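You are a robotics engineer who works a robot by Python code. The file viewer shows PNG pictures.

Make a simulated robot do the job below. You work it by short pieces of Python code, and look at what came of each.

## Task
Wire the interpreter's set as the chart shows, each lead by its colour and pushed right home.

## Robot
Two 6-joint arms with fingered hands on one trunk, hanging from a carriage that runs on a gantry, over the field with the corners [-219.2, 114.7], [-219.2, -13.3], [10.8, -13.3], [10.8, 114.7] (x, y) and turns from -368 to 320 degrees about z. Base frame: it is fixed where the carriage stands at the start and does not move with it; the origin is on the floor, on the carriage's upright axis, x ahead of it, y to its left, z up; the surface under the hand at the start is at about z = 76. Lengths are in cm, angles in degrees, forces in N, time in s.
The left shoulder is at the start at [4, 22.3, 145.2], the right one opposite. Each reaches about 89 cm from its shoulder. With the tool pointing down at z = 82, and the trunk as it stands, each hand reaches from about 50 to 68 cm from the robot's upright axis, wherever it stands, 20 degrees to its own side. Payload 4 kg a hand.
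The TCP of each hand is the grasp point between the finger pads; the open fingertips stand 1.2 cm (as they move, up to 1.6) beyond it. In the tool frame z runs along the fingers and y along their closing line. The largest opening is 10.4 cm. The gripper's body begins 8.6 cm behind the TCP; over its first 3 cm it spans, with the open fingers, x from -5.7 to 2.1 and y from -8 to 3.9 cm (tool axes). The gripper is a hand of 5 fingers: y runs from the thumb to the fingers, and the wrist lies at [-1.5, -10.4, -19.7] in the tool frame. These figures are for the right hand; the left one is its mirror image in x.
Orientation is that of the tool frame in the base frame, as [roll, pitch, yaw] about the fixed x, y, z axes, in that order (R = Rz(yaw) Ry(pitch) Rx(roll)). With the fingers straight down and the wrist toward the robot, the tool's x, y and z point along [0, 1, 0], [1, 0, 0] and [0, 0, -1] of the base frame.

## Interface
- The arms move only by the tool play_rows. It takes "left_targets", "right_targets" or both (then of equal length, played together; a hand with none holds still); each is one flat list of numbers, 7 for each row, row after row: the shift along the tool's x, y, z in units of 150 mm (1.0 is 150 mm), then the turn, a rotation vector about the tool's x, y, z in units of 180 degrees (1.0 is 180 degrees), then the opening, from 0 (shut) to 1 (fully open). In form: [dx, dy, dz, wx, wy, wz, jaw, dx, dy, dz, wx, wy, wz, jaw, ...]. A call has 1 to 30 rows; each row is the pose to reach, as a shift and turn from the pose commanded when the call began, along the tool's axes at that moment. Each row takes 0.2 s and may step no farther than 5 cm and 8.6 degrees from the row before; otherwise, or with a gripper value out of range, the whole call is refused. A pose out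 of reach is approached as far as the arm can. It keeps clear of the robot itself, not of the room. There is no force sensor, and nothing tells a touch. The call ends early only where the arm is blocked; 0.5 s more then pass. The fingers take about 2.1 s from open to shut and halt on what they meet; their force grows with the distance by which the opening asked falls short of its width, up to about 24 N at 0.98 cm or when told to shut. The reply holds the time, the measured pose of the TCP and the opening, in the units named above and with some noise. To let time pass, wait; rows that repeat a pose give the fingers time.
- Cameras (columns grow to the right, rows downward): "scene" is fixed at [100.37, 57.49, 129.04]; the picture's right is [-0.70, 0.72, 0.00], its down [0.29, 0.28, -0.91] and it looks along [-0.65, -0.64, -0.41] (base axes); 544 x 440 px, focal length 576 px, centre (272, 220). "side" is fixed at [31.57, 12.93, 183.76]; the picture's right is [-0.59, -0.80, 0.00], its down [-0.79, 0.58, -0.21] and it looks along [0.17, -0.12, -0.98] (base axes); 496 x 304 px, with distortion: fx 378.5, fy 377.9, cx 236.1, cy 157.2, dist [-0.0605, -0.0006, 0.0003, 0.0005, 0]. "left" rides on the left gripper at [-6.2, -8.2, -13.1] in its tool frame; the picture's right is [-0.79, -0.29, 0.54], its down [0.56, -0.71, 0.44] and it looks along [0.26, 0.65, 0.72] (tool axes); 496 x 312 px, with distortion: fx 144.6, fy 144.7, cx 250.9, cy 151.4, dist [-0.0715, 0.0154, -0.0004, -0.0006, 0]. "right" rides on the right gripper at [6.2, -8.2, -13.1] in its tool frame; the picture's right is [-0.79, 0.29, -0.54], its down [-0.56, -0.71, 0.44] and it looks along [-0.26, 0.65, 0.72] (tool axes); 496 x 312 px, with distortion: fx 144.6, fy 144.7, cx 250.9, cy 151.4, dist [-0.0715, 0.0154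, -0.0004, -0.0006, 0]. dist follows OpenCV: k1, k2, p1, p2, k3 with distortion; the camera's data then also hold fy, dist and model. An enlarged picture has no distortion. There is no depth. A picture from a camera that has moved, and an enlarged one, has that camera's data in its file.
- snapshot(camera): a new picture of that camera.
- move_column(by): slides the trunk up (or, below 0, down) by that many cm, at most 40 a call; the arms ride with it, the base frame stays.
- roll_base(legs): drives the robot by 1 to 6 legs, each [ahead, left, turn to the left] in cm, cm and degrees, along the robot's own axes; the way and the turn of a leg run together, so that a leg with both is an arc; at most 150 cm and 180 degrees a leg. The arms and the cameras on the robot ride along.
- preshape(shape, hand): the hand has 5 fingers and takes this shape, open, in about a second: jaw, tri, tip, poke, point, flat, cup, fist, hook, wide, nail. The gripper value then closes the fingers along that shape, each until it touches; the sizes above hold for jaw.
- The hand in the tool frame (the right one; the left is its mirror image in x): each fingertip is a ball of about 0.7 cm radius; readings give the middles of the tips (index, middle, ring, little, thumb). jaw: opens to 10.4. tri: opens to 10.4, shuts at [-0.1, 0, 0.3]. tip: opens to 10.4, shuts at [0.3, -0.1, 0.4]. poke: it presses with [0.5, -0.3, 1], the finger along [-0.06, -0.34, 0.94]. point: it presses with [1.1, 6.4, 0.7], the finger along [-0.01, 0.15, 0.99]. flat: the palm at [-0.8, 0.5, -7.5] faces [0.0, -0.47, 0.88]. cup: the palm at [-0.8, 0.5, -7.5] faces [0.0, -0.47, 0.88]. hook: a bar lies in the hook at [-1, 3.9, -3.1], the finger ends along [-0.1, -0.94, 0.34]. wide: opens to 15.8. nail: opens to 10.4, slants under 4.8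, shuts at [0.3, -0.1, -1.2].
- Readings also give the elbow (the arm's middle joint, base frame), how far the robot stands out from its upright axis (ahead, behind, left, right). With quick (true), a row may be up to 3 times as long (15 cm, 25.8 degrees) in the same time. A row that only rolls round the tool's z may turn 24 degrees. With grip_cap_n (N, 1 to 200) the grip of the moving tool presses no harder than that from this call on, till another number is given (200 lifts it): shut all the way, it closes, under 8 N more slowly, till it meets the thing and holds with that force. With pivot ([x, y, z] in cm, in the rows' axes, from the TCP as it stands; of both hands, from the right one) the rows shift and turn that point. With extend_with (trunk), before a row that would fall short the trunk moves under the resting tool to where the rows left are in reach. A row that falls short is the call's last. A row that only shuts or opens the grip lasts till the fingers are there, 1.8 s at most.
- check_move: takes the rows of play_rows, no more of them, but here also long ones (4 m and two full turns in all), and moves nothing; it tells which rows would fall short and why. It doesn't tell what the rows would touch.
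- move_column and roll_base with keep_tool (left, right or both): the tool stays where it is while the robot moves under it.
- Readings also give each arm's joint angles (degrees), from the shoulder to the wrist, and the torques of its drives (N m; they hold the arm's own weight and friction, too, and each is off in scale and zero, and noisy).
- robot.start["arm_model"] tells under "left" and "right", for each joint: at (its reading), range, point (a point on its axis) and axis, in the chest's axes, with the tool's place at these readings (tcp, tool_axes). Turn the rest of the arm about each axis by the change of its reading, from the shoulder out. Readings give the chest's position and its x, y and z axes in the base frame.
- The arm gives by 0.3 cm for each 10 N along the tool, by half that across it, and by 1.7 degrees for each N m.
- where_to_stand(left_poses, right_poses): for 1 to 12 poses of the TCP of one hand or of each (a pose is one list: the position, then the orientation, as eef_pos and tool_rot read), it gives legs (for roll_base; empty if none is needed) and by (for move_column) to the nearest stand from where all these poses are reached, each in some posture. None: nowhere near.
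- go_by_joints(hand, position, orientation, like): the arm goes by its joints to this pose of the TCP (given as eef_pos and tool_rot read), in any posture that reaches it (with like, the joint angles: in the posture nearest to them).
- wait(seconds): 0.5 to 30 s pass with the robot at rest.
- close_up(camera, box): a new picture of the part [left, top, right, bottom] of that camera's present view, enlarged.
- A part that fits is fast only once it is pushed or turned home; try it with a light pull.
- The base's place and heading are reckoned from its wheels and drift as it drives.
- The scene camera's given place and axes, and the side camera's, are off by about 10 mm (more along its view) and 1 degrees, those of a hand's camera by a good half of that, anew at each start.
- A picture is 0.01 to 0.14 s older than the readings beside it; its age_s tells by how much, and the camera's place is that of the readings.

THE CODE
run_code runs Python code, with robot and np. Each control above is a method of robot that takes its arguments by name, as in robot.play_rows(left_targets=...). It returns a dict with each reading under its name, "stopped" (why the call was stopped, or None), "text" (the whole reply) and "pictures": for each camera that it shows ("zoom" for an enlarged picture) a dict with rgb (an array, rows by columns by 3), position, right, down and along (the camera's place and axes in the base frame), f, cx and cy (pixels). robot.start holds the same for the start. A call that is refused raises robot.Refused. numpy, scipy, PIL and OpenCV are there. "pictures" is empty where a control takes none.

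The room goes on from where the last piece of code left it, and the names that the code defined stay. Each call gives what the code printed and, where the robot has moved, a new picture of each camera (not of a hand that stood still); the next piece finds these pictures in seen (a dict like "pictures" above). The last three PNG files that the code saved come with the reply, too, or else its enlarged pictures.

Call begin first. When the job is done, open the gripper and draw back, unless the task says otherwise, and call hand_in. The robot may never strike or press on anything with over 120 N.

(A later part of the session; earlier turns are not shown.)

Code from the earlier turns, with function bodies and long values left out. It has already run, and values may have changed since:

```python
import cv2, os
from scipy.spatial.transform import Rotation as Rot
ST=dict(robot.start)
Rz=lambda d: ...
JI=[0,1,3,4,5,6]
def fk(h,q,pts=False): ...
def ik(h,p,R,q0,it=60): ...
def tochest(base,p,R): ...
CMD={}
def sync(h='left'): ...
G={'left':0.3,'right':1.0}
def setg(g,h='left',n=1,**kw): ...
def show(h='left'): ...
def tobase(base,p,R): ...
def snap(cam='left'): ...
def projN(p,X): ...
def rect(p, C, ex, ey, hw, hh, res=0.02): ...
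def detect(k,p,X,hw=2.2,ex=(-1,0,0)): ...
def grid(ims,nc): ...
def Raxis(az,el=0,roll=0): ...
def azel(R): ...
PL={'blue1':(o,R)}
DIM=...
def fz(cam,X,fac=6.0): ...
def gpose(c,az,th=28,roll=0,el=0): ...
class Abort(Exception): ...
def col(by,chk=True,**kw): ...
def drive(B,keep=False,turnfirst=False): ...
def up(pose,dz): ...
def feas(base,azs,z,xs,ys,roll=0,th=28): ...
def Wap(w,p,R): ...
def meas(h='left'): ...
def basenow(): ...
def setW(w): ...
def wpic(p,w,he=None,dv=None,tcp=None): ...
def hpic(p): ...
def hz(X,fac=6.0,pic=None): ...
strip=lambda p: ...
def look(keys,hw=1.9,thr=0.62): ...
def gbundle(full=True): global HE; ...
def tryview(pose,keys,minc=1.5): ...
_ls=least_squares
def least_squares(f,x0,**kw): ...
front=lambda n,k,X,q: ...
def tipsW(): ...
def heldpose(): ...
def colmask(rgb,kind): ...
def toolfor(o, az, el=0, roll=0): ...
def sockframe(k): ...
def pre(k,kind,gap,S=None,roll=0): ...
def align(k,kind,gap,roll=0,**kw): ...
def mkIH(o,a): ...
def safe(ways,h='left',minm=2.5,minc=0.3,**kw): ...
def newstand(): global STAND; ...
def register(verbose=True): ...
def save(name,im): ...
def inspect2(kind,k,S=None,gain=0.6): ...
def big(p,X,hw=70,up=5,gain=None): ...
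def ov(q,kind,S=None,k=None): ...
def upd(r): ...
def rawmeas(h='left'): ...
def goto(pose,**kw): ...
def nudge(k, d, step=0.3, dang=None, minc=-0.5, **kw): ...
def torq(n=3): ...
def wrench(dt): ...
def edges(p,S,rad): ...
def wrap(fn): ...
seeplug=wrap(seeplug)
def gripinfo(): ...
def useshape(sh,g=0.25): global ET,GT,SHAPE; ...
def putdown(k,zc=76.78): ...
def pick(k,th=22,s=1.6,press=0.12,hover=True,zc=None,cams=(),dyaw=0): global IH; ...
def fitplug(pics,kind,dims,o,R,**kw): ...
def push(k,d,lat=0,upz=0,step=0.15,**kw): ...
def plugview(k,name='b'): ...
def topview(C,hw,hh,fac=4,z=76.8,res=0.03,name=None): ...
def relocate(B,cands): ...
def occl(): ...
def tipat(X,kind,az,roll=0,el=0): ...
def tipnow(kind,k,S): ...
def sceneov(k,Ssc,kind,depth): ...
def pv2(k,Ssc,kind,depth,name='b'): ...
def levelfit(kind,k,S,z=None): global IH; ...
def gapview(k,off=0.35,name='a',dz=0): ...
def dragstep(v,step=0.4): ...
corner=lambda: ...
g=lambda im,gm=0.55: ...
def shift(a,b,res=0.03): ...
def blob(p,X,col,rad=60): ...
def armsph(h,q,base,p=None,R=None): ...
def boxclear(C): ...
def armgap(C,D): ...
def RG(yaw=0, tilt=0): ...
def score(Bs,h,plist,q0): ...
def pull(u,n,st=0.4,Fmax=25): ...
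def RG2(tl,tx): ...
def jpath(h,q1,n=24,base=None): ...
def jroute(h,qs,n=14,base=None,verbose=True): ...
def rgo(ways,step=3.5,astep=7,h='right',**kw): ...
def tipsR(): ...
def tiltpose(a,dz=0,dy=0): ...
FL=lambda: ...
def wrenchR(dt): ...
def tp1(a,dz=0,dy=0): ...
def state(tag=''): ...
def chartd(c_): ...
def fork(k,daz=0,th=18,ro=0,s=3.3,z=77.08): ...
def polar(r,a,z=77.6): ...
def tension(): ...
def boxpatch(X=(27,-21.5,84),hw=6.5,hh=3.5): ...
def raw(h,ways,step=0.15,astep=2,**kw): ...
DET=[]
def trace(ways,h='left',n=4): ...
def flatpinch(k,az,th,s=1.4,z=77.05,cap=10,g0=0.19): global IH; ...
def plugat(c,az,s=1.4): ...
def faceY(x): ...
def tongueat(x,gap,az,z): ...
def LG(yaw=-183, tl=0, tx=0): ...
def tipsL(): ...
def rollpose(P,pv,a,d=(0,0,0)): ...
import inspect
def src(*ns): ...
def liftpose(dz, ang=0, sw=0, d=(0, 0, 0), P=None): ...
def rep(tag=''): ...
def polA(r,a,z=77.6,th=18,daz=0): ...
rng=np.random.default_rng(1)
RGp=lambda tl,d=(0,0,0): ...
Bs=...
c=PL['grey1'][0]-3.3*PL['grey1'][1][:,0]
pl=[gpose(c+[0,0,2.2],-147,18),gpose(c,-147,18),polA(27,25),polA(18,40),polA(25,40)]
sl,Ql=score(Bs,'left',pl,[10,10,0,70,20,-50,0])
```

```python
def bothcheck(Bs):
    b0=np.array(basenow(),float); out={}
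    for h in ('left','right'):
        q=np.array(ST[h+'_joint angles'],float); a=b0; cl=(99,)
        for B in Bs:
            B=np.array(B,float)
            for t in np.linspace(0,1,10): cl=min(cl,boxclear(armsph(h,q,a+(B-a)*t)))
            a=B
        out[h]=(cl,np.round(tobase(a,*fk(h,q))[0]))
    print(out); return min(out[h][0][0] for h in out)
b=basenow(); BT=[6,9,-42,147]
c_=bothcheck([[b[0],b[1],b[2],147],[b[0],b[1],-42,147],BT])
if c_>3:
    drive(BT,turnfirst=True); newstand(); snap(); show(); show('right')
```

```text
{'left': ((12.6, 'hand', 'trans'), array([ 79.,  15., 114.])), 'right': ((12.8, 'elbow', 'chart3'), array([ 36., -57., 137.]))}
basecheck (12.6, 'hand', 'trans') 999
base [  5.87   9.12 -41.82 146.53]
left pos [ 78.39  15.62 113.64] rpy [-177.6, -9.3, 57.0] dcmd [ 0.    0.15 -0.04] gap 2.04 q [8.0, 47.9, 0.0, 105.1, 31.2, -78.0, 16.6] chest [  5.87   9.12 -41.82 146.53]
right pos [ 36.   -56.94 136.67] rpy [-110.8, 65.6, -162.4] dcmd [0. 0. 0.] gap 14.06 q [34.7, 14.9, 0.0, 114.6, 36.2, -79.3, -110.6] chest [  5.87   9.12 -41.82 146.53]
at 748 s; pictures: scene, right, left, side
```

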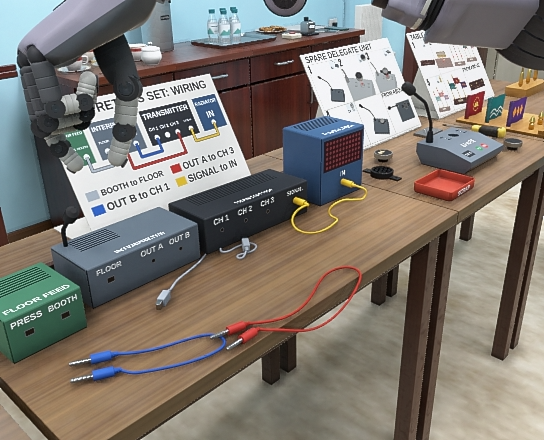

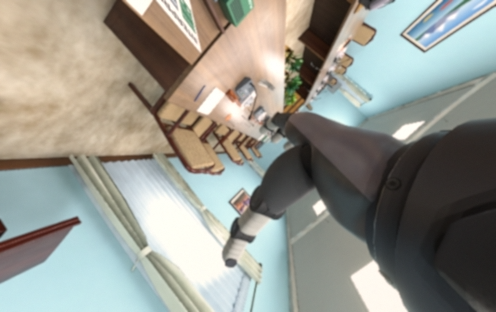

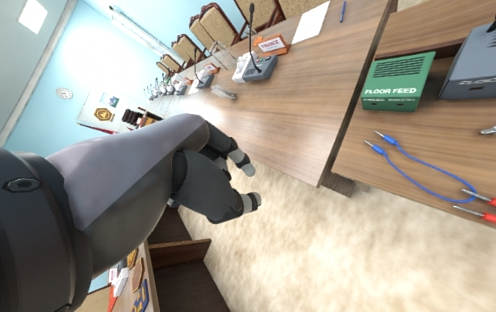

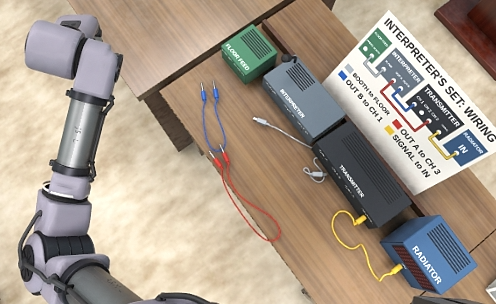

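```python
Ph=gpose(c+[1,2,9],-147,18)
q,e=ik('left',*tochest(basenow(),*Ph),np.array([15,-5,0,60,19,-33,-8.])); print(np.round(q),e)
W,cl,ag=jroute('left',[q])
if cl[0]>2 and e<0.1:
    rgo(W,h='left'); snap(); show()
    DET.clear()
    look(['FLOOR','OUTA','OUTB','BOOTH','PRESS'])
    save('a',np.hstack(DET)) if DET else None
```

```text
[  6.  -4.   0.  79.  14. -53.  -1.] 0.0005002054387892777
route (7.6, 'hand', 'interp') (34.4, 'upper', 'upper') [[78.0, 14.0, 111.0], [74.0, 8.0, 102.0], [67.0, 0.0, 93.0], [58.0, -9.0, 87.0]] [ 55. -11.  86.]
left [ 54.94 -11.11  86.32] [6.1, -4.0, 0.0, 79.3, 14.0, -52.8, -0.8]
left pos [ 54.99 -11.2   86.34] rpy [-175.6, 17.5, 48.2] dcmd [ 0.01 -0.04  0.02] gap 2.04 q [6.1, -4.0, 0.0, 79.3, 14.0, -52.8, -0.8] chest [  5.89   9.1  -41.81 146.53]
FLOOR 0.78 OUTA 0.85 OUTB 0.89 BOOTH 0.06 PRESS 0.06
at 752 s; pictures: scene, left, side, a.png
```

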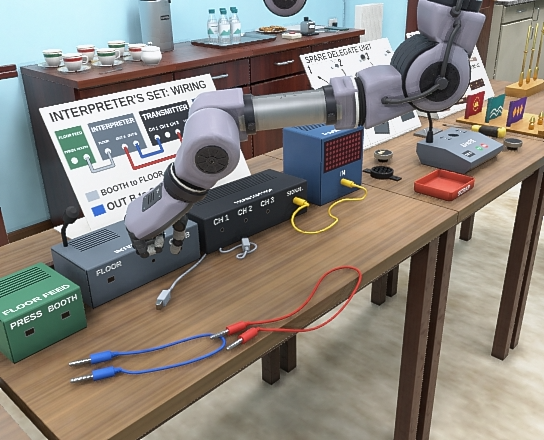

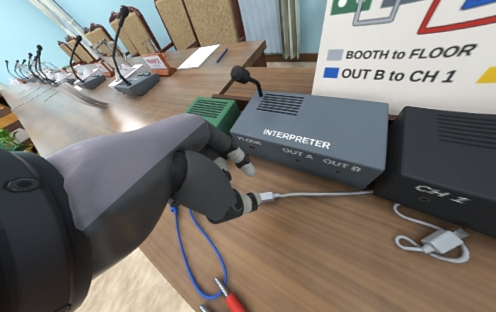

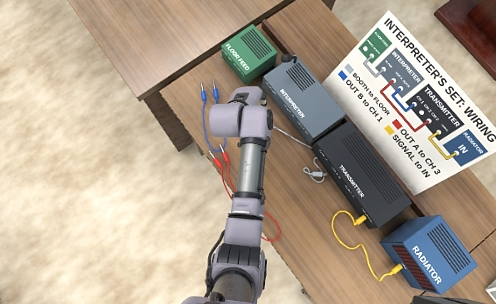

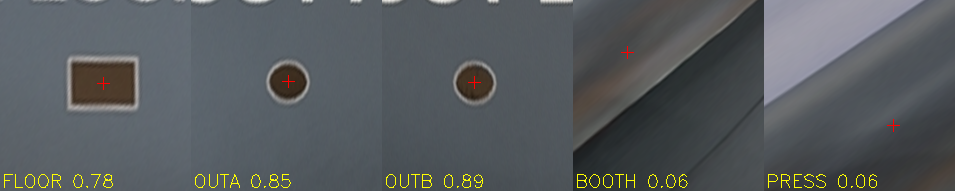

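```python
safe([gpose(c+[4,5,5],-147,18)]); look(['FLOOR','OUTA','OUTB'])
safe([gpose(c+[0.5,1.0,3.5],-147,18)]); look(['FLOOR','OUTA','OUTB'])
register(); sync('left'); sync('right')
ims=seeplug('grey1',['scene','side'],sp=(.5,.5,.1),sr=(1,1,8))
save('a',np.hstack([cv2.resize(i,(400,400)) for i in ims]))
z=hz([38,-18,77],5)['rgb']; save('b',z)
```

```text
sim: margin 8.9 err 0.0 q [  9.   2.  69.  23. -46.  -6.] clear (7.5, 'hand', 'interp')
FLOOR 0.83 OUTA 0.91 OUTB 0.92 
sim: margin 5.5 err 0.0 q [ 10.  -5.  64.  16. -41.  -4.] clear (3.7, 'hand', 'interp')
FLOOR 0.85 OUTA 0.91 OUTB 0.94 
W [0.06 0.03 0.   0.04] rms px 2.725158955758453 n 9
fit score 93 [47, 70, 0] | grey1 [ 56.35 -11.44  76.93] (31.4, -0.6) moved [-0.05  0.21 -0.02]
at 754 s; pictures: scene, left, side, a.png, b.png
```

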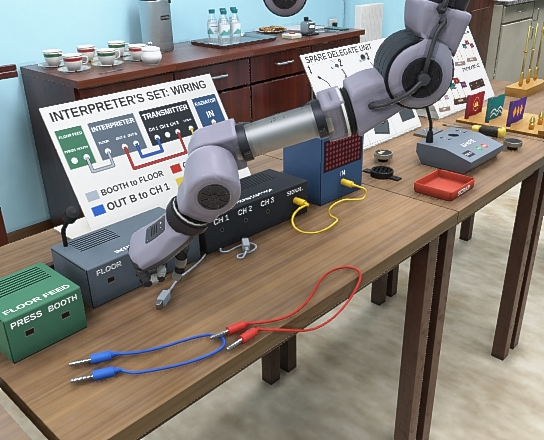

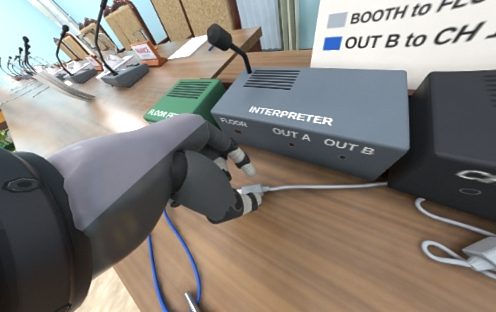

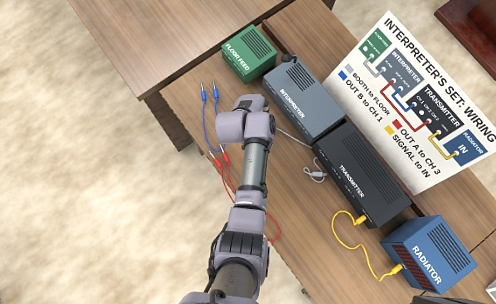

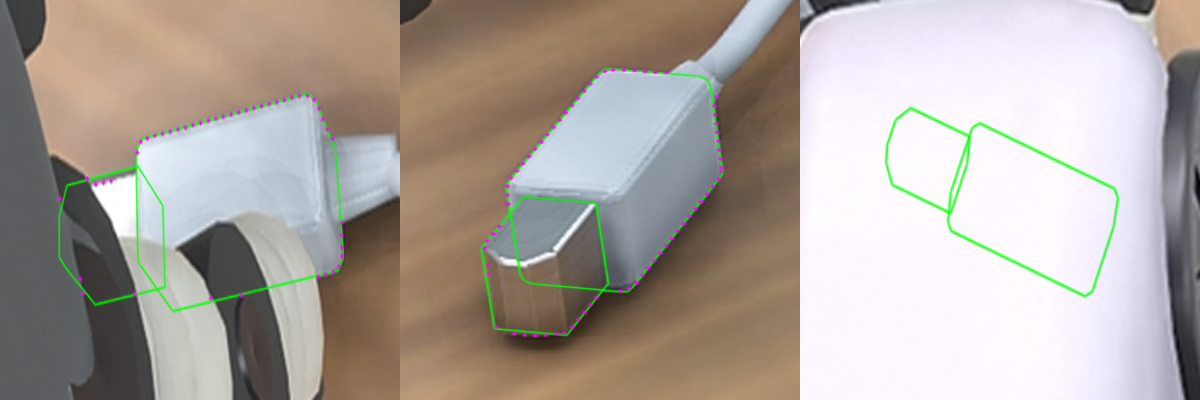

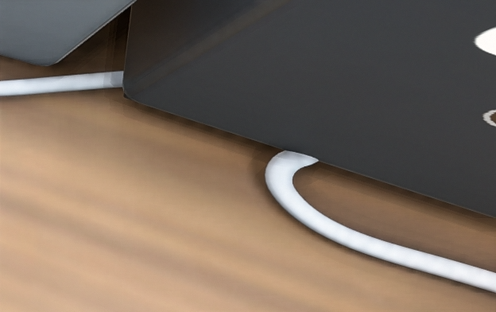

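```python
pic=snap(); pa=hz([37.2,-18.7,76.5],6,pic); pb=fz('scene',[37.2,-18.7,76.5],6); pc=fz('side',[37.2,-18.7,76.5],6)
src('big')
save('a',np.hstack([big(pa,[37.2,-18.7,76.5],hw=90,up=3),big(pb,[37.2,-18.7,76.5],hw=90,up=3)]))
save('b',g(pb['rgb'],0.6))
print(np.round(pa['position'],1))
```

```text
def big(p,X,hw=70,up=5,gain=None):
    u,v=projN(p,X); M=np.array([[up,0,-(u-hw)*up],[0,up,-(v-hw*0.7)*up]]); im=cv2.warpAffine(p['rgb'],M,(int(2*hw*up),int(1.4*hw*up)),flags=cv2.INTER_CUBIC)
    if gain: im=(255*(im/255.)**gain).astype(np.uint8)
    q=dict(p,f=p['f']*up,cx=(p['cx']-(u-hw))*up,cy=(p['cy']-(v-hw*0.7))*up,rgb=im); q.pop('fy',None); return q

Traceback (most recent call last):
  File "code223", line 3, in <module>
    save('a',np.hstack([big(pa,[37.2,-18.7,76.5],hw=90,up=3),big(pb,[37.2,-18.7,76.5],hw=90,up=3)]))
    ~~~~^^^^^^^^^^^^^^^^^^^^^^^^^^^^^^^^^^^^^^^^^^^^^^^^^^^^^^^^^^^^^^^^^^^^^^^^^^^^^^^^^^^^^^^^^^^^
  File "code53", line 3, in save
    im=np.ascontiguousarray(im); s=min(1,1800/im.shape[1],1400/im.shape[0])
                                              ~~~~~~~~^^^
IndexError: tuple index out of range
at 754 s; pictures: 2224_zoom.png, 2225_zoom.png, 2226_zoom.png
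```

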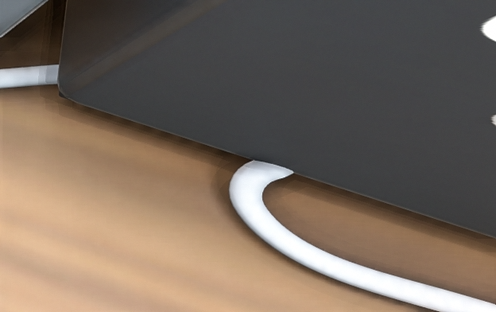

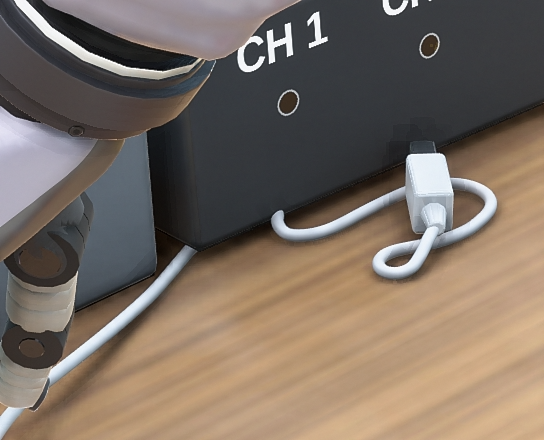

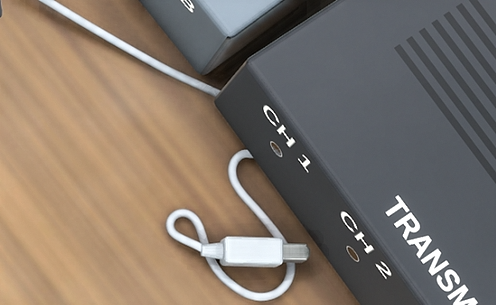

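```python
TL=-25
Pg=RGp(TL); Pa=RGp(TL,(0,0,9))
qa,e=ik('right',*tochest(basenow(),*Pa),np.array([22,-8.8,0,70,36,-90,-135.])); qg,e2=ik('right',*tochest(basenow(),*Pg),qa); print(np.round(qa,1),e,np.round(qg,1),e2)
W,cl,ag=jroute('right',[[35,-5,0,110,36,-80,-110],[22,-8.0,0,88,36,-95,-126],qa])
print(G, ST['right_shape'], ST['right_finger_gap'])
```

```text
[  13.6  -11.     0.    79.4   34.7  -97.6 -129.4] 0.00969948519762093 [  20.1   -8.6    0.    53.2   37.4  -81.5 -141. ] 0.008876345047384979
route (2.6, 'cam', 'chart3') (13.5, 'hand', 'cam') [[37.0, -56.0, 136.0], [40.0, -53.0, 135.0], [43.0, -50.0, 134.0], [46.0, -47.0, 134.0], [47.0, -45.0, 126.0], [46.0, -42.0, 117.0], [44.0, -38.0, 108.0], [42.0, -34.0, 101.0], [40.0, -32.0, 98.0], [38.0, -29.0, 94.0], [36.0, -26.0, 91.0]] [ 36. -25.  91.]
{'left': 0.2, 'right': 0.9} wide 14.06
at 754 s; pictures: none, as the robot has not moved
```

```python
for tl,d in [(-25,(0,0,4)),(-30,(0,0,4)),(-30,(0,0,9)),(-35,(0,0,9)),(-35,(-2,0,9)),(-35,(2,0,9)),(-35,(0,-2,9)),(-40,(0,0,9)),(-28,(0,0,0)),(-28,(0,2,2.5))]:
    P=RGp(tl,d); q,e=ik('right',*tochest(basenow(),*P),qa); print(tl,d,np.round(q[JI],1),round(e,2),boxclear([s for s in armsph('right',q,basenow()) if s[2] in('cam','wrist2','fore','elbow')]))
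print(robot.start['arm_model']['right']['range'])
```

```text
-25 (0, 0, 4) [  16.1   -9.6   66.8   35.8  -89.2 -135.3] 0.01 (4.4, 'cam', 'chart2')
-30 (0, 0, 4) [  13.8   -8.5   69.4   39.7  -87.2 -138.8] 0.01 (4.4, 'cam', 'chart')
-30 (0, 0, 9) [  11.4   -9.7   81.8   38.5  -95.1 -132.5] 0.0 (5.1, 'cam', 'chart2')
-35 (0, 0, 9) [   9.3   -8.3   83.7   42.6  -92.4 -135.8] 0.01 (4.8, 'cam', 'chart2')
-35 (-2, 0, 9) [   6.6   -6.8   87.4   44.1  -93.5 -135.5] 0.02 (4.8, 'cam', 'chart2')
-35 (2, 0, 9) [  12.1   -9.7   79.7   41.2  -91.1 -136.1] 0.0 (4.8, 'cam', 'chart2')
-35 (0, -2, 9) [  11.6   -6.    81.1   44.9  -92.2 -136.1] 0.01 (2.9, 'cam', 'chart2')
-40 (0, 0, 9) [   7.4   -6.9   84.9   46.9  -89.6 -139.5] 0.0 (4.7, 'cam', 'chart2')
-28 (0, 0, 0) [  18.6   -8.    55.1   39.8  -80.7 -143.3] 0.01 (1.5, 'cam', 'chart')
-28 (0, 2, 2.5) [  13.3  -10.6   66.9   36.5  -85.6 -138.7] 0.0 (4.7, 'cam', 'chart')
[[-66.0, 170.0], [-23.0, 147.0], [0.0, 0.0], [2.0, 144.0], [-164.0, 164.0], [-115.0, 115.0], [-172.0, 172.0]]
at 754 s; pictures: none, as the robot has not moved
```

```python
P=RGp(-35,(-2,0,9)); qa,e=ik('right',*tochest(basenow(),*P),qa)
W,cl,ag=jroute('right',[[35,-5,0,110,36,-80,-110],[20,-7.0,0,95,42,-93,-128],qa])
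if cl[0]>1.5:
    setg(1.0,h='right',n=2,grip_cap_n=200)
    rgo(W); rgo([RGp(-29,(-1,0,4.5))],step=1.5); snap(); show('right'); print(np.round(tipsR(),2))
    save('a',fz('side',[35,-24,83],3)['rgb']); save('b',fz('scene',[35,-22,84],4)['rgb'])
```

```text
route (3.1, 'cam', 'chart3') (15.3, 'hand', 'cam') [[37.0, -56.0, 136.0], [40.0, -53.0, 135.0], [43.0, -50.0, 134.0], [46.0, -47.0, 134.0], [47.0, -44.0, 127.0], [47.0, -42.0, 119.0], [45.0, -38.0, 111.0], [43.0, -34.0, 105.0], [40.0, -32.0, 100.0], [38.0, -29.0, 96.0], [35.0, -26.0, 92.0]] [ 34. -25.  91.]
right [ 33.59 -24.93  90.63] [6.3, -6.8, 0.0, 87.7, 44.0, -93.4, -135.3]
right [ 34.46 -24.93  86.15] [12.4, -8.1, 0.0, 72.4, 39.4, -89.3, -137.3]
right pos [ 34.46 -24.93  86.15] rpy [177.6, 28.9, 174.7] dcmd [-0.34 -0.03  0.05] gap 15.8 q [12.4, -8.1, 0.0, 72.4, 39.4, -89.3, -137.3] chest [  5.89   9.17 -41.84 146.57]
[[ 33.03 -16.32  87.32]
 [ 35.14 -16.44  88.35]
 [ 37.06 -16.62  89.9 ]
 [ 38.39 -17.75  92.61]
 [ 33.1  -33.33  87.11]]
at 766 s; pictures: scene, right, side, a.png, b.png
```

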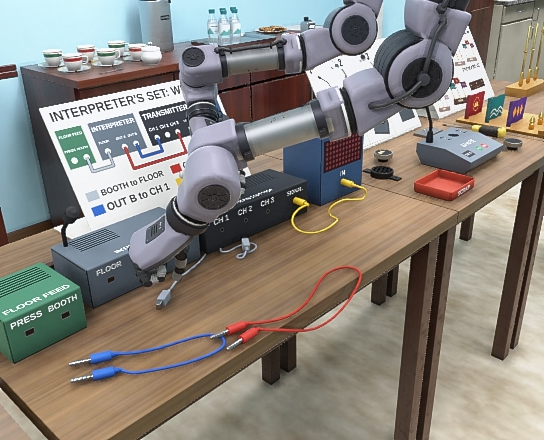

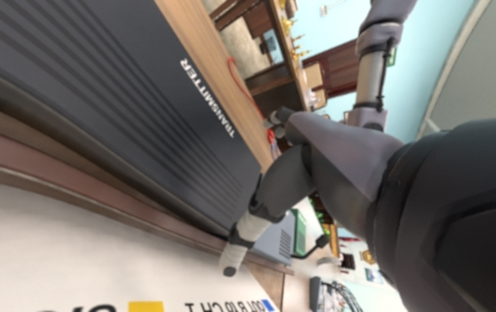

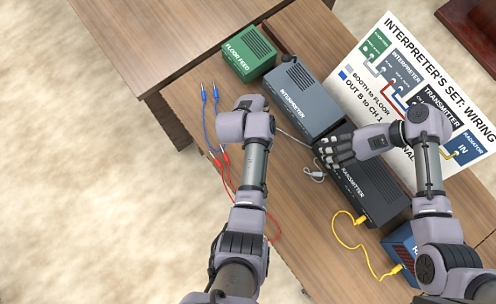

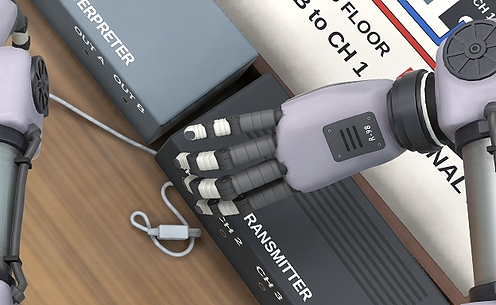

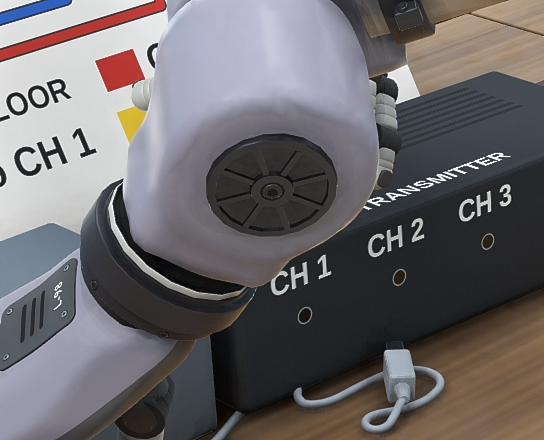

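```python
rgo([RGp(-27,(0.3,0,1.5)),RGp(-25,(0.8,0,0))],step=0.8); snap(); show('right'); print(np.round(tipsR(),2))
TRa=np.array(ST['right_joint torques'])
setg(0.0,h='right',n=3,grip_cap_n=30); snap(); show('right'); print(np.round(tipsR(),2), ST['right_fingertips'])
print(np.round(wrenchR(np.array(ST['right_joint torques'])-TRa)[0],1))
c1,az1=fork('grey1'); snap(); show()
save('a',fz('side',[43,-18,80],2.5)['rgb']); save('b',hz([37,-19,80],2.5)['rgb'])
```

```text
right [ 36.49 -24.98  81.69] [21.6, -8.9, 0.0, 50.5, 37.5, -80.3, -141.3]
right pos [ 36.49 -24.98  81.69] rpy [177.9, 25.1, 174.9] dcmd [-0.11 -0.08  0.09] gap 15.8 q [21.6, -8.9, 0.0, 50.5, 37.5, -80.3, -141.3] chest [  5.89   9.15 -41.84 146.57]
[[ 35.14 -16.37  82.97]
 [ 37.3  -16.49  83.85]
 [ 39.33 -16.67  85.27]
 [ 40.84 -17.8   87.88]
 [ 35.26 -33.41  82.78]]
right pos [ 36.51 -24.97  81.63] rpy [177.6, 25.0, 174.9] dcmd [-0.09 -0.07  0.03] gap 13.29 q [21.5, -8.9, 0.0, 50.8, 37.6, -80.4, -141.3] chest [  5.89   9.17 -41.84 146.57]
[[ 35.7  -17.81  81.98]
 [ 37.91 -18.36  82.44]
 [ 39.67 -18.48  83.66]
 [ 41.01 -19.34  86.25]
 [ 35.84 -32.52  81.82]] [[1.16, 7.1, -0.63], [-1.07, 6.72, -0.11], [-3.19, 6.77, -0.47], [-5.56, 6.11, -2.25], [-0.08, -7.56, -0.49]]
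[-0.2 -2.  -1.3]
sim: margin 4.9 err 0.0 q [ 12.  -5.  59.  17. -39.  -7.] clear (2.8, 'hand', 'interp')
sim: margin 4.9 err 0.0 q [ 12.  -5.  59.  17. -39.  -7.] clear (2.8, 'hand', 'interp')
sim: margin 5.3 err 0.01 q [ 15.  -5.  51.  20. -34. -10.] clear (2.5, 'hand', 'table')
fork 0.0 1.6307973509912277
left pos [ 53.71 -12.87  77.36] rpy [-176.0, 17.5, 46.7] dcmd [-0.18  0.02  0.04] gap 0.0 q [14.2, -4.8, 0.0, 51.9, 19.7, -34.1, -9.8] chest [  5.86   9.19 -41.84 146.57]
at 776 s; pictures: scene, right, left, side, a.png, b.png
```

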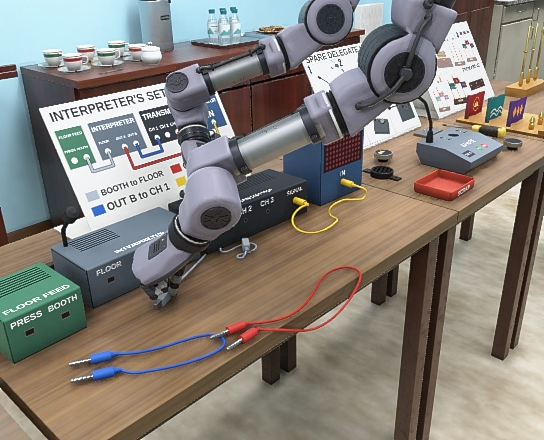

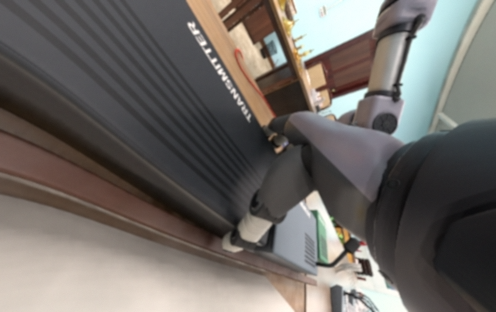

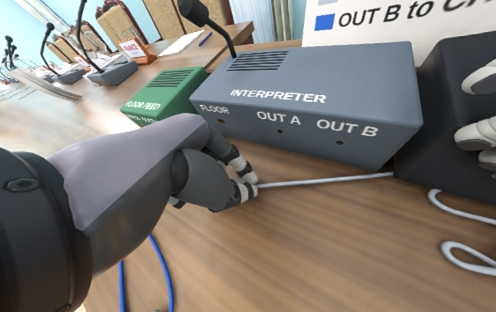

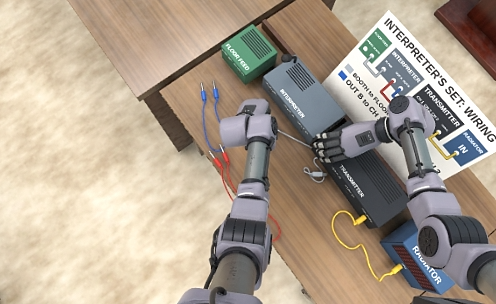

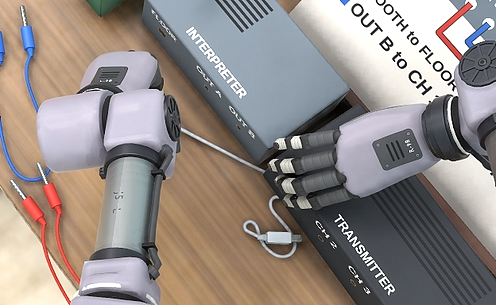

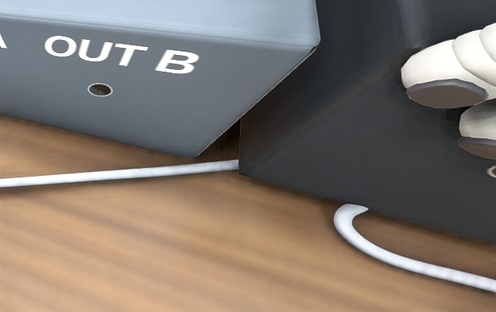

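```python
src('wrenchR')
T0=torq(1); TR0=np.array(ST['right_joint torques']); PR0=(CMD['right'][0].copy(),CMD['right'][1].copy())
FR=lambda:wrenchR(np.array(ST['right_joint torques'])-TR0)[0]
def rrep(tag=''):
    t=tipsR(); print(tag,'clk',ST['clock'],'lag',np.round(meas('right')[0]-CMD['right'][0],2),'F',np.round(FR(),1),'idx',np.round(t[0,1:],2),'mid',np.round(t[1,1:],2),'th',np.round(t[4,1:],2))
ims=[hz([38,-19,78.5],2.5)['rgb']]; rrep('0')
for dz in (0.6,1.2,1.8,2.4):
    raw('right',[liftpose(dz,0,0,(0,0,0),PR0)],step=0.3); ims.append(hz([38,-19,78.5],2.5)['rgb']); rrep(str(dz))
    if FR()[2]>38: break
s_=fz('side',[41,-18,78],4)['rgb']
raw('right',[liftpose(0.9,0,0,(0,0,0),PR0)],step=0.3); ims.append(hz([38,-19,78.5],2.5)['rgb']); rrep('down')
save('a',grid(ims,3)); save('b',s_)
```

```text
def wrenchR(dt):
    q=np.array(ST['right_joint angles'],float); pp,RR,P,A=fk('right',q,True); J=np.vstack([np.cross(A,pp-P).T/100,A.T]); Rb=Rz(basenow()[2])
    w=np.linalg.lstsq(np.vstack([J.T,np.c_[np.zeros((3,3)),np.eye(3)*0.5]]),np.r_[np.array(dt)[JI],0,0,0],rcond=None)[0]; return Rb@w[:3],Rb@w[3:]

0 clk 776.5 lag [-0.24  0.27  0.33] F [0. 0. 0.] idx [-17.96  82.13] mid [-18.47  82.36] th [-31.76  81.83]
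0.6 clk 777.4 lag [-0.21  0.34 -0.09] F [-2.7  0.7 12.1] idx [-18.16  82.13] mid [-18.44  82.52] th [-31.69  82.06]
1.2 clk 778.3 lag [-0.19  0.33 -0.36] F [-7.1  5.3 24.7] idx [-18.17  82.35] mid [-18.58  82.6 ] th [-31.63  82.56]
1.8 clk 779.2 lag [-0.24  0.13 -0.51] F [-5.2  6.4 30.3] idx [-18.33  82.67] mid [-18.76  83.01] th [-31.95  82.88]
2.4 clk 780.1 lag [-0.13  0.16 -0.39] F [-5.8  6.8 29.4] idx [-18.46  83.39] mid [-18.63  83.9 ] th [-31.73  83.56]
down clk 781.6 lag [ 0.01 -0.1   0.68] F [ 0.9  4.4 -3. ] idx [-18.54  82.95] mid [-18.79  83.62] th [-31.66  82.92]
at 782 s; pictures: scene, right, side, a.png, b.png
```

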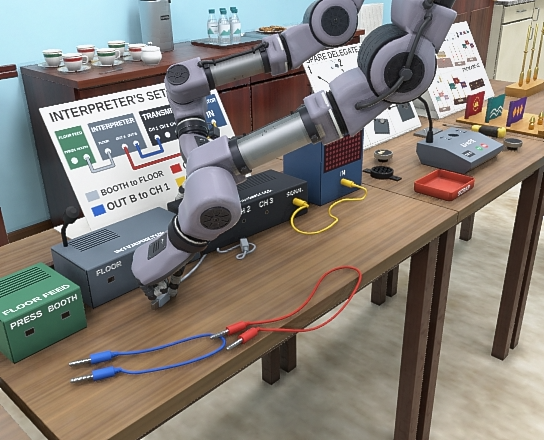

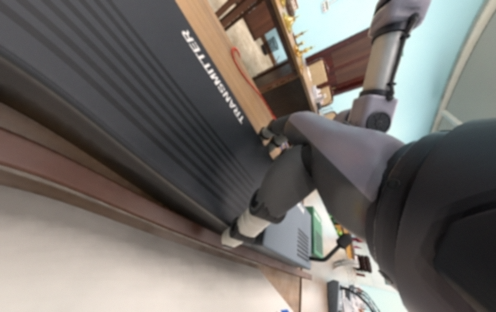

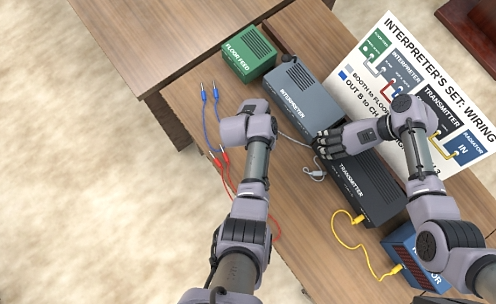

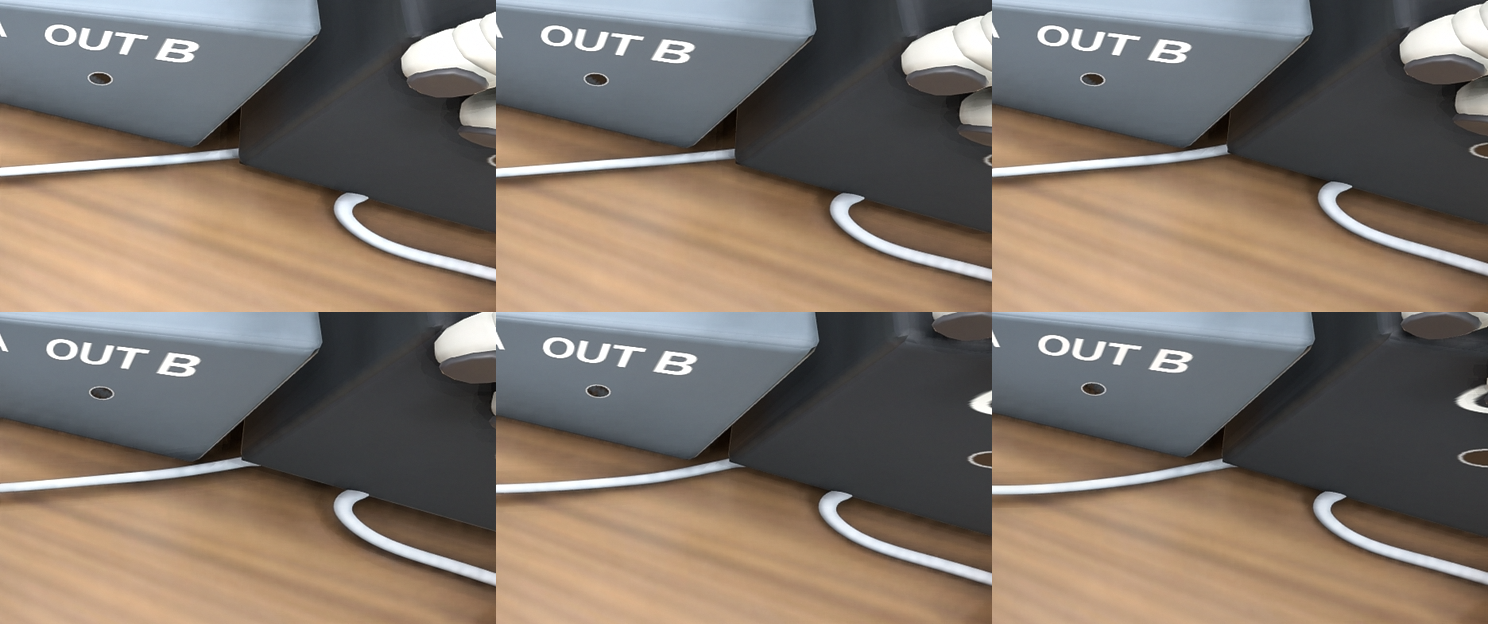

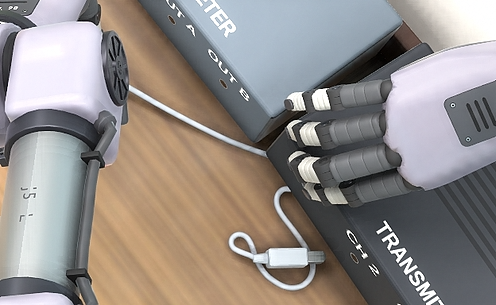

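```python
setg(1.0,h='right',n=3,grip_cap_n=200); snap(); sync('right')
rgo([RGp(-27,(-2,0,4)),RGp(-25,(-6,0,9))],step=1.5)
upd(robot.preshape(shape='hook',hand='right')); G['right']=1.0; snap(); print(ST['right_fingertips'],ST['right_finger_gap']); print(np.round(tipsR(),2))
for gv in (0.7,0.4,1.0):
    setg(gv,h='right',n=2); snap(); print(gv,ST['right_fingertips'],ST['right_finger_gap'])
pr=snap('right'); save('a',fz('side',[30,-26,83],2.2)['rgb']); save('b',hz([30,-20,88],1.5)['rgb'])
```

```text
right [ 29.57 -24.84  90.57] [5.4, -6.6, 0.0, 90.7, 39.0, -101.2, -128.9]
[[0.89, 3.42, -1.62], [-0.93, 3.82, -1.02], [-2.95, 3.39, -1.42], [-4.83, 2.35, -2.83], [4.87, 4.87, -4.17]] 4.01
[[ 28.44 -21.42  91.81]
 [ 30.37 -21.15  92.04]
 [ 32.   -21.73  93.23]
 [ 33.04 -22.92  95.27]
 [ 23.87 -19.68  92.5 ]]
0.7 [[0.78, 1.68, -2.51], [-0.96, 2.01, -2.1], [-2.83, 1.47, -2.51], [-4.57, 0.97, -3.83], [4.59, 5.03, -4.23]] 2.76
0.4 [[0.7, 0.89, -3.83], [-0.97, 1.01, -3.18], [-2.71, 0.55, -3.82], [-4.43, 0.19, -4.86], [4.76, 4.79, -4.2]] 1.58
1.0 [[0.96, 3.33, -1.56], [-1.01, 3.61, -1.02], [-2.92, 3.12, -1.55], [-4.78, 2.08, -3.14], [5.02, 4.85, -4.2]] 4.0
at 791 s; pictures: scene, right, side, a.png, b.png
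```

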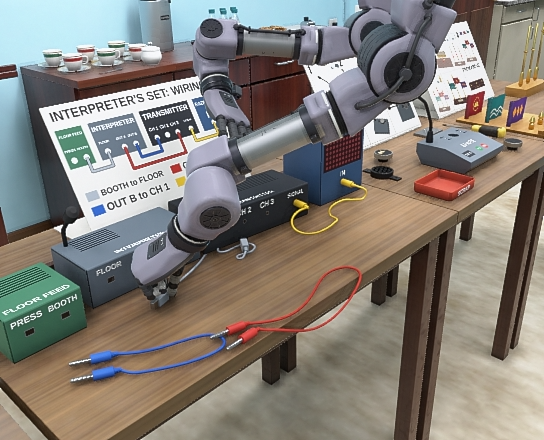

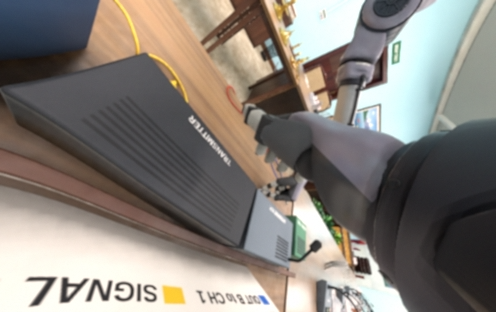

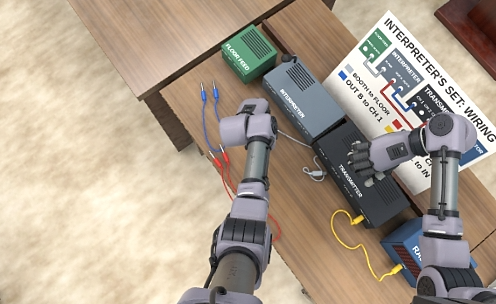

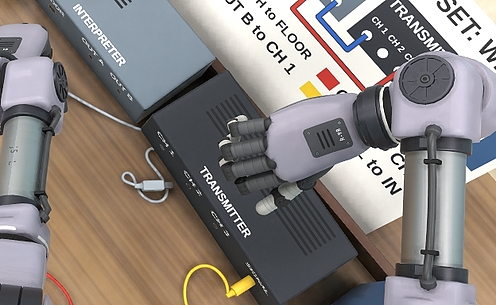

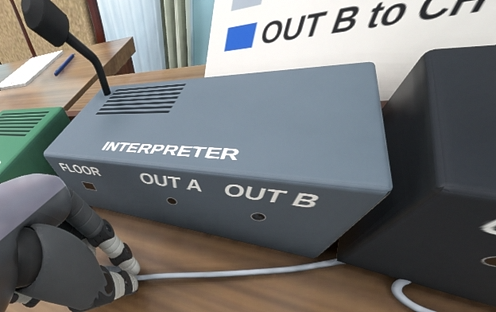

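```python
HT=np.array([[0.93,3.38,-1.6],[-0.97,3.7,-1.02],[-2.93,3.25,-1.5],[-4.8,2.2,-3.0],[4.95,4.86,-4.2]])
def HK(x,y,z,tl=-15,tx=0,yaw=-3):   # pose that puts the middle fingertip at x,y,z
    R=Rz(yaw)@Rot.from_euler('yx',[tl,tx],degrees=True).as_matrix()@RG(180); return np.array([x,y,z])-R@HT[1],R
qr=np.array(ST['right_joint angles'],float)
for x in (26,29,32):
  for tl in (-10,-16,-22):
    out=[]
    for (y,z) in [(-17,86),(-17,82.2),(-18.5,82.2),(-22,85)]:
        P=HK(x,y,z,tl); q,e=ik('right',*tochest(basenow(),*P),qr); out.append((round(q[1],1),round(q[5]),round(e,1)))
    P=HK(x,-20,82.2,tl); q,e=ik('right',*tochest(basenow(),*P),qr)
    print(x,tl,out,boxclear([s for s in armsph('right',q,basenow()) if s[2] in('cam','wrist2','fore','elbow')]),np.round((P[0]+HT@P[1].T)[:,2],1))
# box pose from the side and scene cameras
def boxsock(keys=('CH1','CH2','CH3'),guess=None,cams=('scene','side'),hand=False,hw=2.4):
    out={}; ims=[]
    for k in keys:
        X=np.array(guess[k],float); obs=[]
        for cam in cams:
            p=fz(cam,X,6) if cam!='left' else hz(X,6); s,uv,im,_=detect(k,p,X,hw); ims.append(im)
            if s>0.5: obs.append((p,uv))
        if len(obs)>=2:
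            r=_ls(lambda Y:np.ravel([projN(p,Y)-uv for p,uv in obs]),X); out[k]=r.x; print(k,np.round(r.x,2),np.round(r.fun,1))
        else: print(k,'obs',len(obs))
    return out,ims
GS={'CH1':[36.5,-18.9,80.5],'CH2':[30.5,-18.6,80.45],'CH3':[24.5,-18.3,80.4]}
o,ims=boxsock(guess=GS); save('a',grid(ims,6))
```

```text
26 -10 [(np.float64(-12.1), -102, np.float64(0.0)), (np.float64(-10.8), -95, np.float64(0.0)), (np.float64(-9.3), -95, np.float64(0.0)), (np.float64(-6.2), -100, np.float64(0.0))] (4.5, 'cam', 'chart') [82.4 82.2 83.  84.8 84.3]
26 -16 [(np.float64(-10.6), -99, np.float64(0.0)), (np.float64(-9.4), -92, np.float64(0.0)), (np.float64(-7.8), -92, np.float64(0.0)), (np.float64(-4.6), -97, np.float64(0.0))] (3.7, 'cam', 'chart') [82.2 82.2 83.2 85.2 83.6]
26 -22 [(np.float64(-8.8), -96, np.float64(0.0)), (np.float64(-7.8), -89, np.float64(0.0)), (np.float64(-6.2), -89, np.float64(0.0)), (np.float64(-2.9), -94, np.float64(0.0))] (3.0, 'cam', 'chart') [82.  82.2 83.4 85.5 82.9]
29 -10 [(np.float64(-14.0), -100, np.float64(0.0)), (np.float64(-12.6), -92, np.float64(0.0)), (np.float64(-11.0), -92, np.float64(0.0)), (np.float64(-8.2), -98, np.float64(0.0))] (4.5, 'cam', 'chart') [82.4 82.2 83.  84.8 84.3]
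29 -16 [(np.float64(-12.6), -97, np.float64(0.0)), (np.float64(-11.3), -90, np.float64(0.0)), (np.float64(-9.7), -90, np.float64(0.0)), (np.float64(-6.8), -95, np.float64(0.0))] (3.7, 'cam', 'chart') [82.2 82.2 83.2 85.2 83.6]
29 -22 [(np.float64(-11.1), -94, np.float64(0.0)), (np.float64(-9.9), -88, np.float64(0.0)), (np.float64(-8.3), -88, np.float64(0.0)), (np.float64(-5.2), -93, np.float64(0.0))] (3.0, 'cam', 'chart') [82.  82.2 83.4 85.5 82.9]
32 -10 [(np.float64(-15.5), -97, np.float64(0.0)), (np.float64(-14.0), -90, np.float64(0.0)), (np.float64(-12.5), -89, np.float64(0.0)), (np.float64(-9.9), -95, np.float64(0.0))] (4.5, 'cam', 'chart') [82.4 82.2 83.  84.8 84.3]
32 -16 [(np.float64(-14.4), -95, np.float64(0.0)), (np.float64(-12.9), -88, np.float64(0.0)), (np.float64(-11.4), -88, np.float64(0.0)), (np.float64(-8.7), -93, np.float64(0.0))] (3.7, 'cam', 'chart') [82.2 82.2 83.2 85.2 83.6]
32 -22 [(np.float64(-13.0), -93, np.float64(0.0)), (np.float64(-11.6), -86, np.float64(0.0)), (np.float64(-10.1), -86, np.float64(0.0)), (np.float64(-7.3), -91, np.float64(0.0))] (3.0, 'cam', 'chart') [82.  82.2 83.4 85.5 82.9]
CH1 obs 0
CH2 obs 1
CH3 obs 1
at 791 s; pictures: a.png
```

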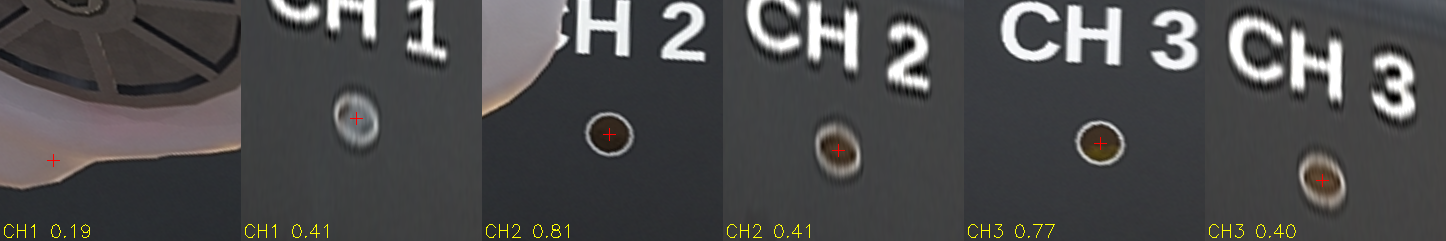

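```python
def boxsock(keys=('CH1','CH2','CH3'),guess=None,cams=('scene','side'),hw=2.4,thr=0.33):
    out={}; ims=[]
    for k in keys:
        X=np.array(guess[k],float); obs=[]
        for cam in cams:
            p=fz(cam,X,6) if cam!='left' else hz(X,6); s,uv,im,_=detect(k,p,X,hw); ims.append(im)
            if s>thr: obs.append((p,uv))
        if len(obs)>=2:
            r=_ls(lambda Y:np.ravel([projN(p,Y)-uv for p,uv in obs]),X); out[k]=r.x; print(k,np.round(r.x,2),np.round(r.fun,1))
        else: print(k,'obs',len(obs))
    return out,ims
o,ims=boxsock(keys=('CH2','CH3'),guess=GS)
fy=np.mean([o[k][1]-0.06*(26-o[k][0]) for k in o]); print('face y at x=26',fy)
rgo([HK(26,-20,90,-20),HK(26,fy+1.9,86,-20)],step=1.5); snap(); show('right'); print(np.round(tipsR(),2))
rgo([HK(26,fy+1.7,82.3,-18)],step=1.0); snap(); show('right'); print(np.round(tipsR(),2))
save('a',fz('side',[26,-20,82],4)['rgb']); save('b',fz('scene',[25,-19,83],5)['rgb'])
```

```text
CH2 [ 30.58 -18.41  80.32] [-0.9 -0.2 -0.3  1.3]
CH3 [ 24.59 -17.94  80.21] [-1.1 -0.2 -0.3  1.5]
face y at x=26 -18.07928075843359
right [ 25.11 -19.93  84.58] [-2.3, -10.5, 0.0, 88.4, 29.5, -96.4, -134.6]
right pos [ 25.11 -19.93  84.58] rpy [-179.9, 20.1, 177.2] dcmd [-0.14 -0.09 -0.13] gap 4.0 q [-2.3, -10.5, 0.0, 88.4, 29.5, -96.4, -134.6] chest [  5.89   9.16 -41.84 146.57]
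[[ 23.84 -16.53  85.71]
 [ 25.87 -16.25  85.9 ]
 [ 27.47 -16.92  87.04]
 [ 28.62 -18.01  89.17]
 [ 19.2  -14.78  86.79]]
right [ 25.   -19.96  80.93] [0.8, -9.5, 0.0, 78.2, 29.5, -91.2, -136.6]
right pos [ 25.   -19.96  80.93] rpy [179.8, 18.0, 177.1] dcmd [-0.2   0.08 -0.1 ] gap 4.0 q [0.8, -9.5, 0.0, 78.2, 29.5, -91.2, -136.6] chest [  5.89   9.16 -41.84 146.57]
[[ 23.77 -16.57  82.13]
 [ 25.81 -16.29  82.24]
 [ 27.45 -16.96  83.32]
 [ 28.67 -18.07  85.4 ]
 [ 19.17 -14.83  83.39]]
at 794 s; pictures: scene, right, side, a.png, b.png
```

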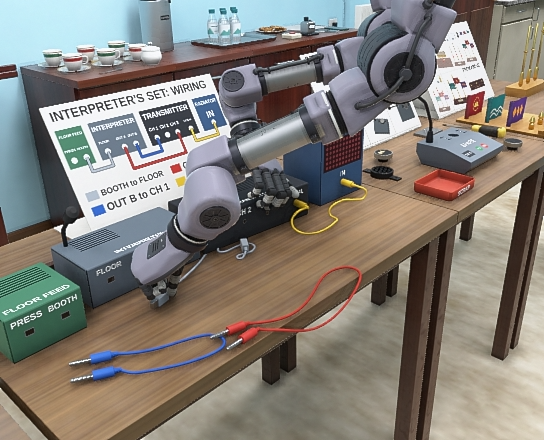

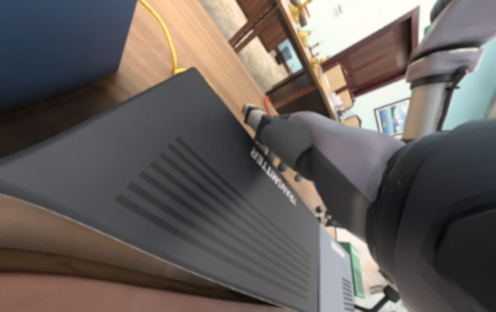

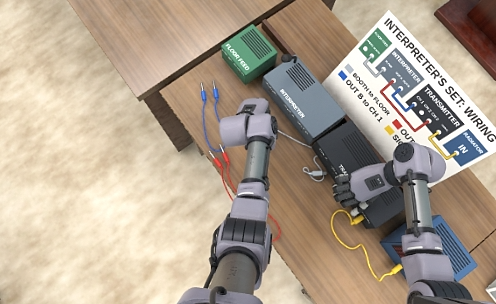

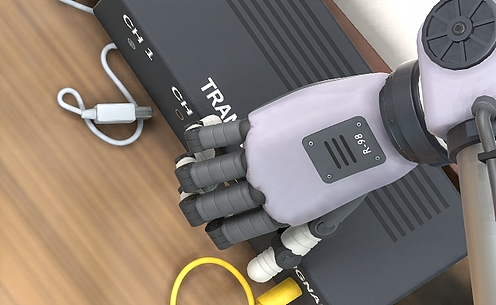

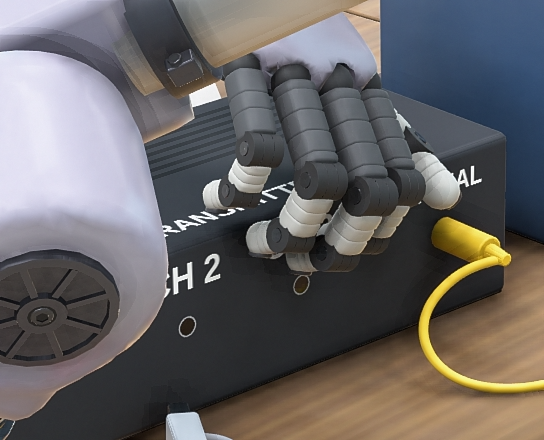

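```python
def chartpatch():
    p=fz('side',[48,-36,84],4); return cv2.cvtColor(rect(p,[48,-38.5,85.6],[1,0,0],[0,-1,0],5,3.5,0.02),cv2.COLOR_RGB2GRAY).astype(np.float32)
C0=chartpatch(); T0=torq(1); TR0=np.array(ST['right_joint torques'])
def hrep(tag='',chart=True):
    ch=shift(C0,chartpatch(),0.02) if chart else snap() and ''
    t=tipsR(); print(tag,'lag',np.round(meas('right')[0]-CMD['right'][0],2),'F',np.round(FR(),0),'idx',np.round(t[0,1:],2),'mid',np.round(t[1,1:],2),'tool y',[f[1] for f in ST['right_fingertips'][:3]],'chart',ch[0] if chart else '','L',np.round(FL(),0))
    return np.linalg.norm(ch[0]) if chart else 0
HY=fy+1.7
for i in range(9):
    HY-=0.7 if i==0 else 0.45
    raw('right',[HK(26,HY,82.3,-18,0,-2)],step=0.25); m=hrep(str(round(HY,2)))
    if m>0.1 or abs(FR()[1])>28: break
save('a',fz('side',[30,-22,82],2.5)['rgb']); save('b',fz('scene',[25,-19,83],5)['rgb'])
```

```text
-17.08 lag [-0.01  0.09  0.08] F [-0. -3. -1.] idx [-17.3   82.31] mid [-16.99  82.42] tool y [3.33, 3.71, 3.12] chart [0. 0.] L [ 0. -0.  0.]
-17.53 lag [-0.05  0.34  0.11] F [-1. -7. -1.] idx [-17.49  82.57] mid [-17.19  82.45] tool y [3.34, 3.71, 3.21] chart [0. 0.] L [-0.  3.  3.]
-17.98 lag [-0.13  0.64 -0.04] F [  3. -13.  -6.] idx [-17.43  82.3 ] mid [-17.33  82.32] tool y [3.55, 3.71, 3.34] chart [0. 0.] L [0. 4. 2.]
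-18.43 lag [-0.16  1.05 -0.05] F [ -1. -19.  -4.] idx [-17.47  82.3 ] mid [-17.38  82.32] tool y [3.55, 3.71, 3.34] chart [0. 0.] L [0. 7. 3.]
-18.88 lag [ 0.03  1.48 -0.09] F [ -1. -25.  -7.] idx [-17.5   82.27] mid [-17.42  82.28] tool y [3.55, 3.71, 3.27] chart [0. 0.] L [2. 7. 3.]
-19.33 lag [-0.11  1.78 -0.02] F [ -0. -31.  -9.] idx [-17.88  82.37] mid [-17.56  82.37] tool y [3.32, 3.71, 3.27] chart [0. 0.] L [3. 9. 4.]
at 800 s; pictures: scene, right, left, side, a.png, b.png
```

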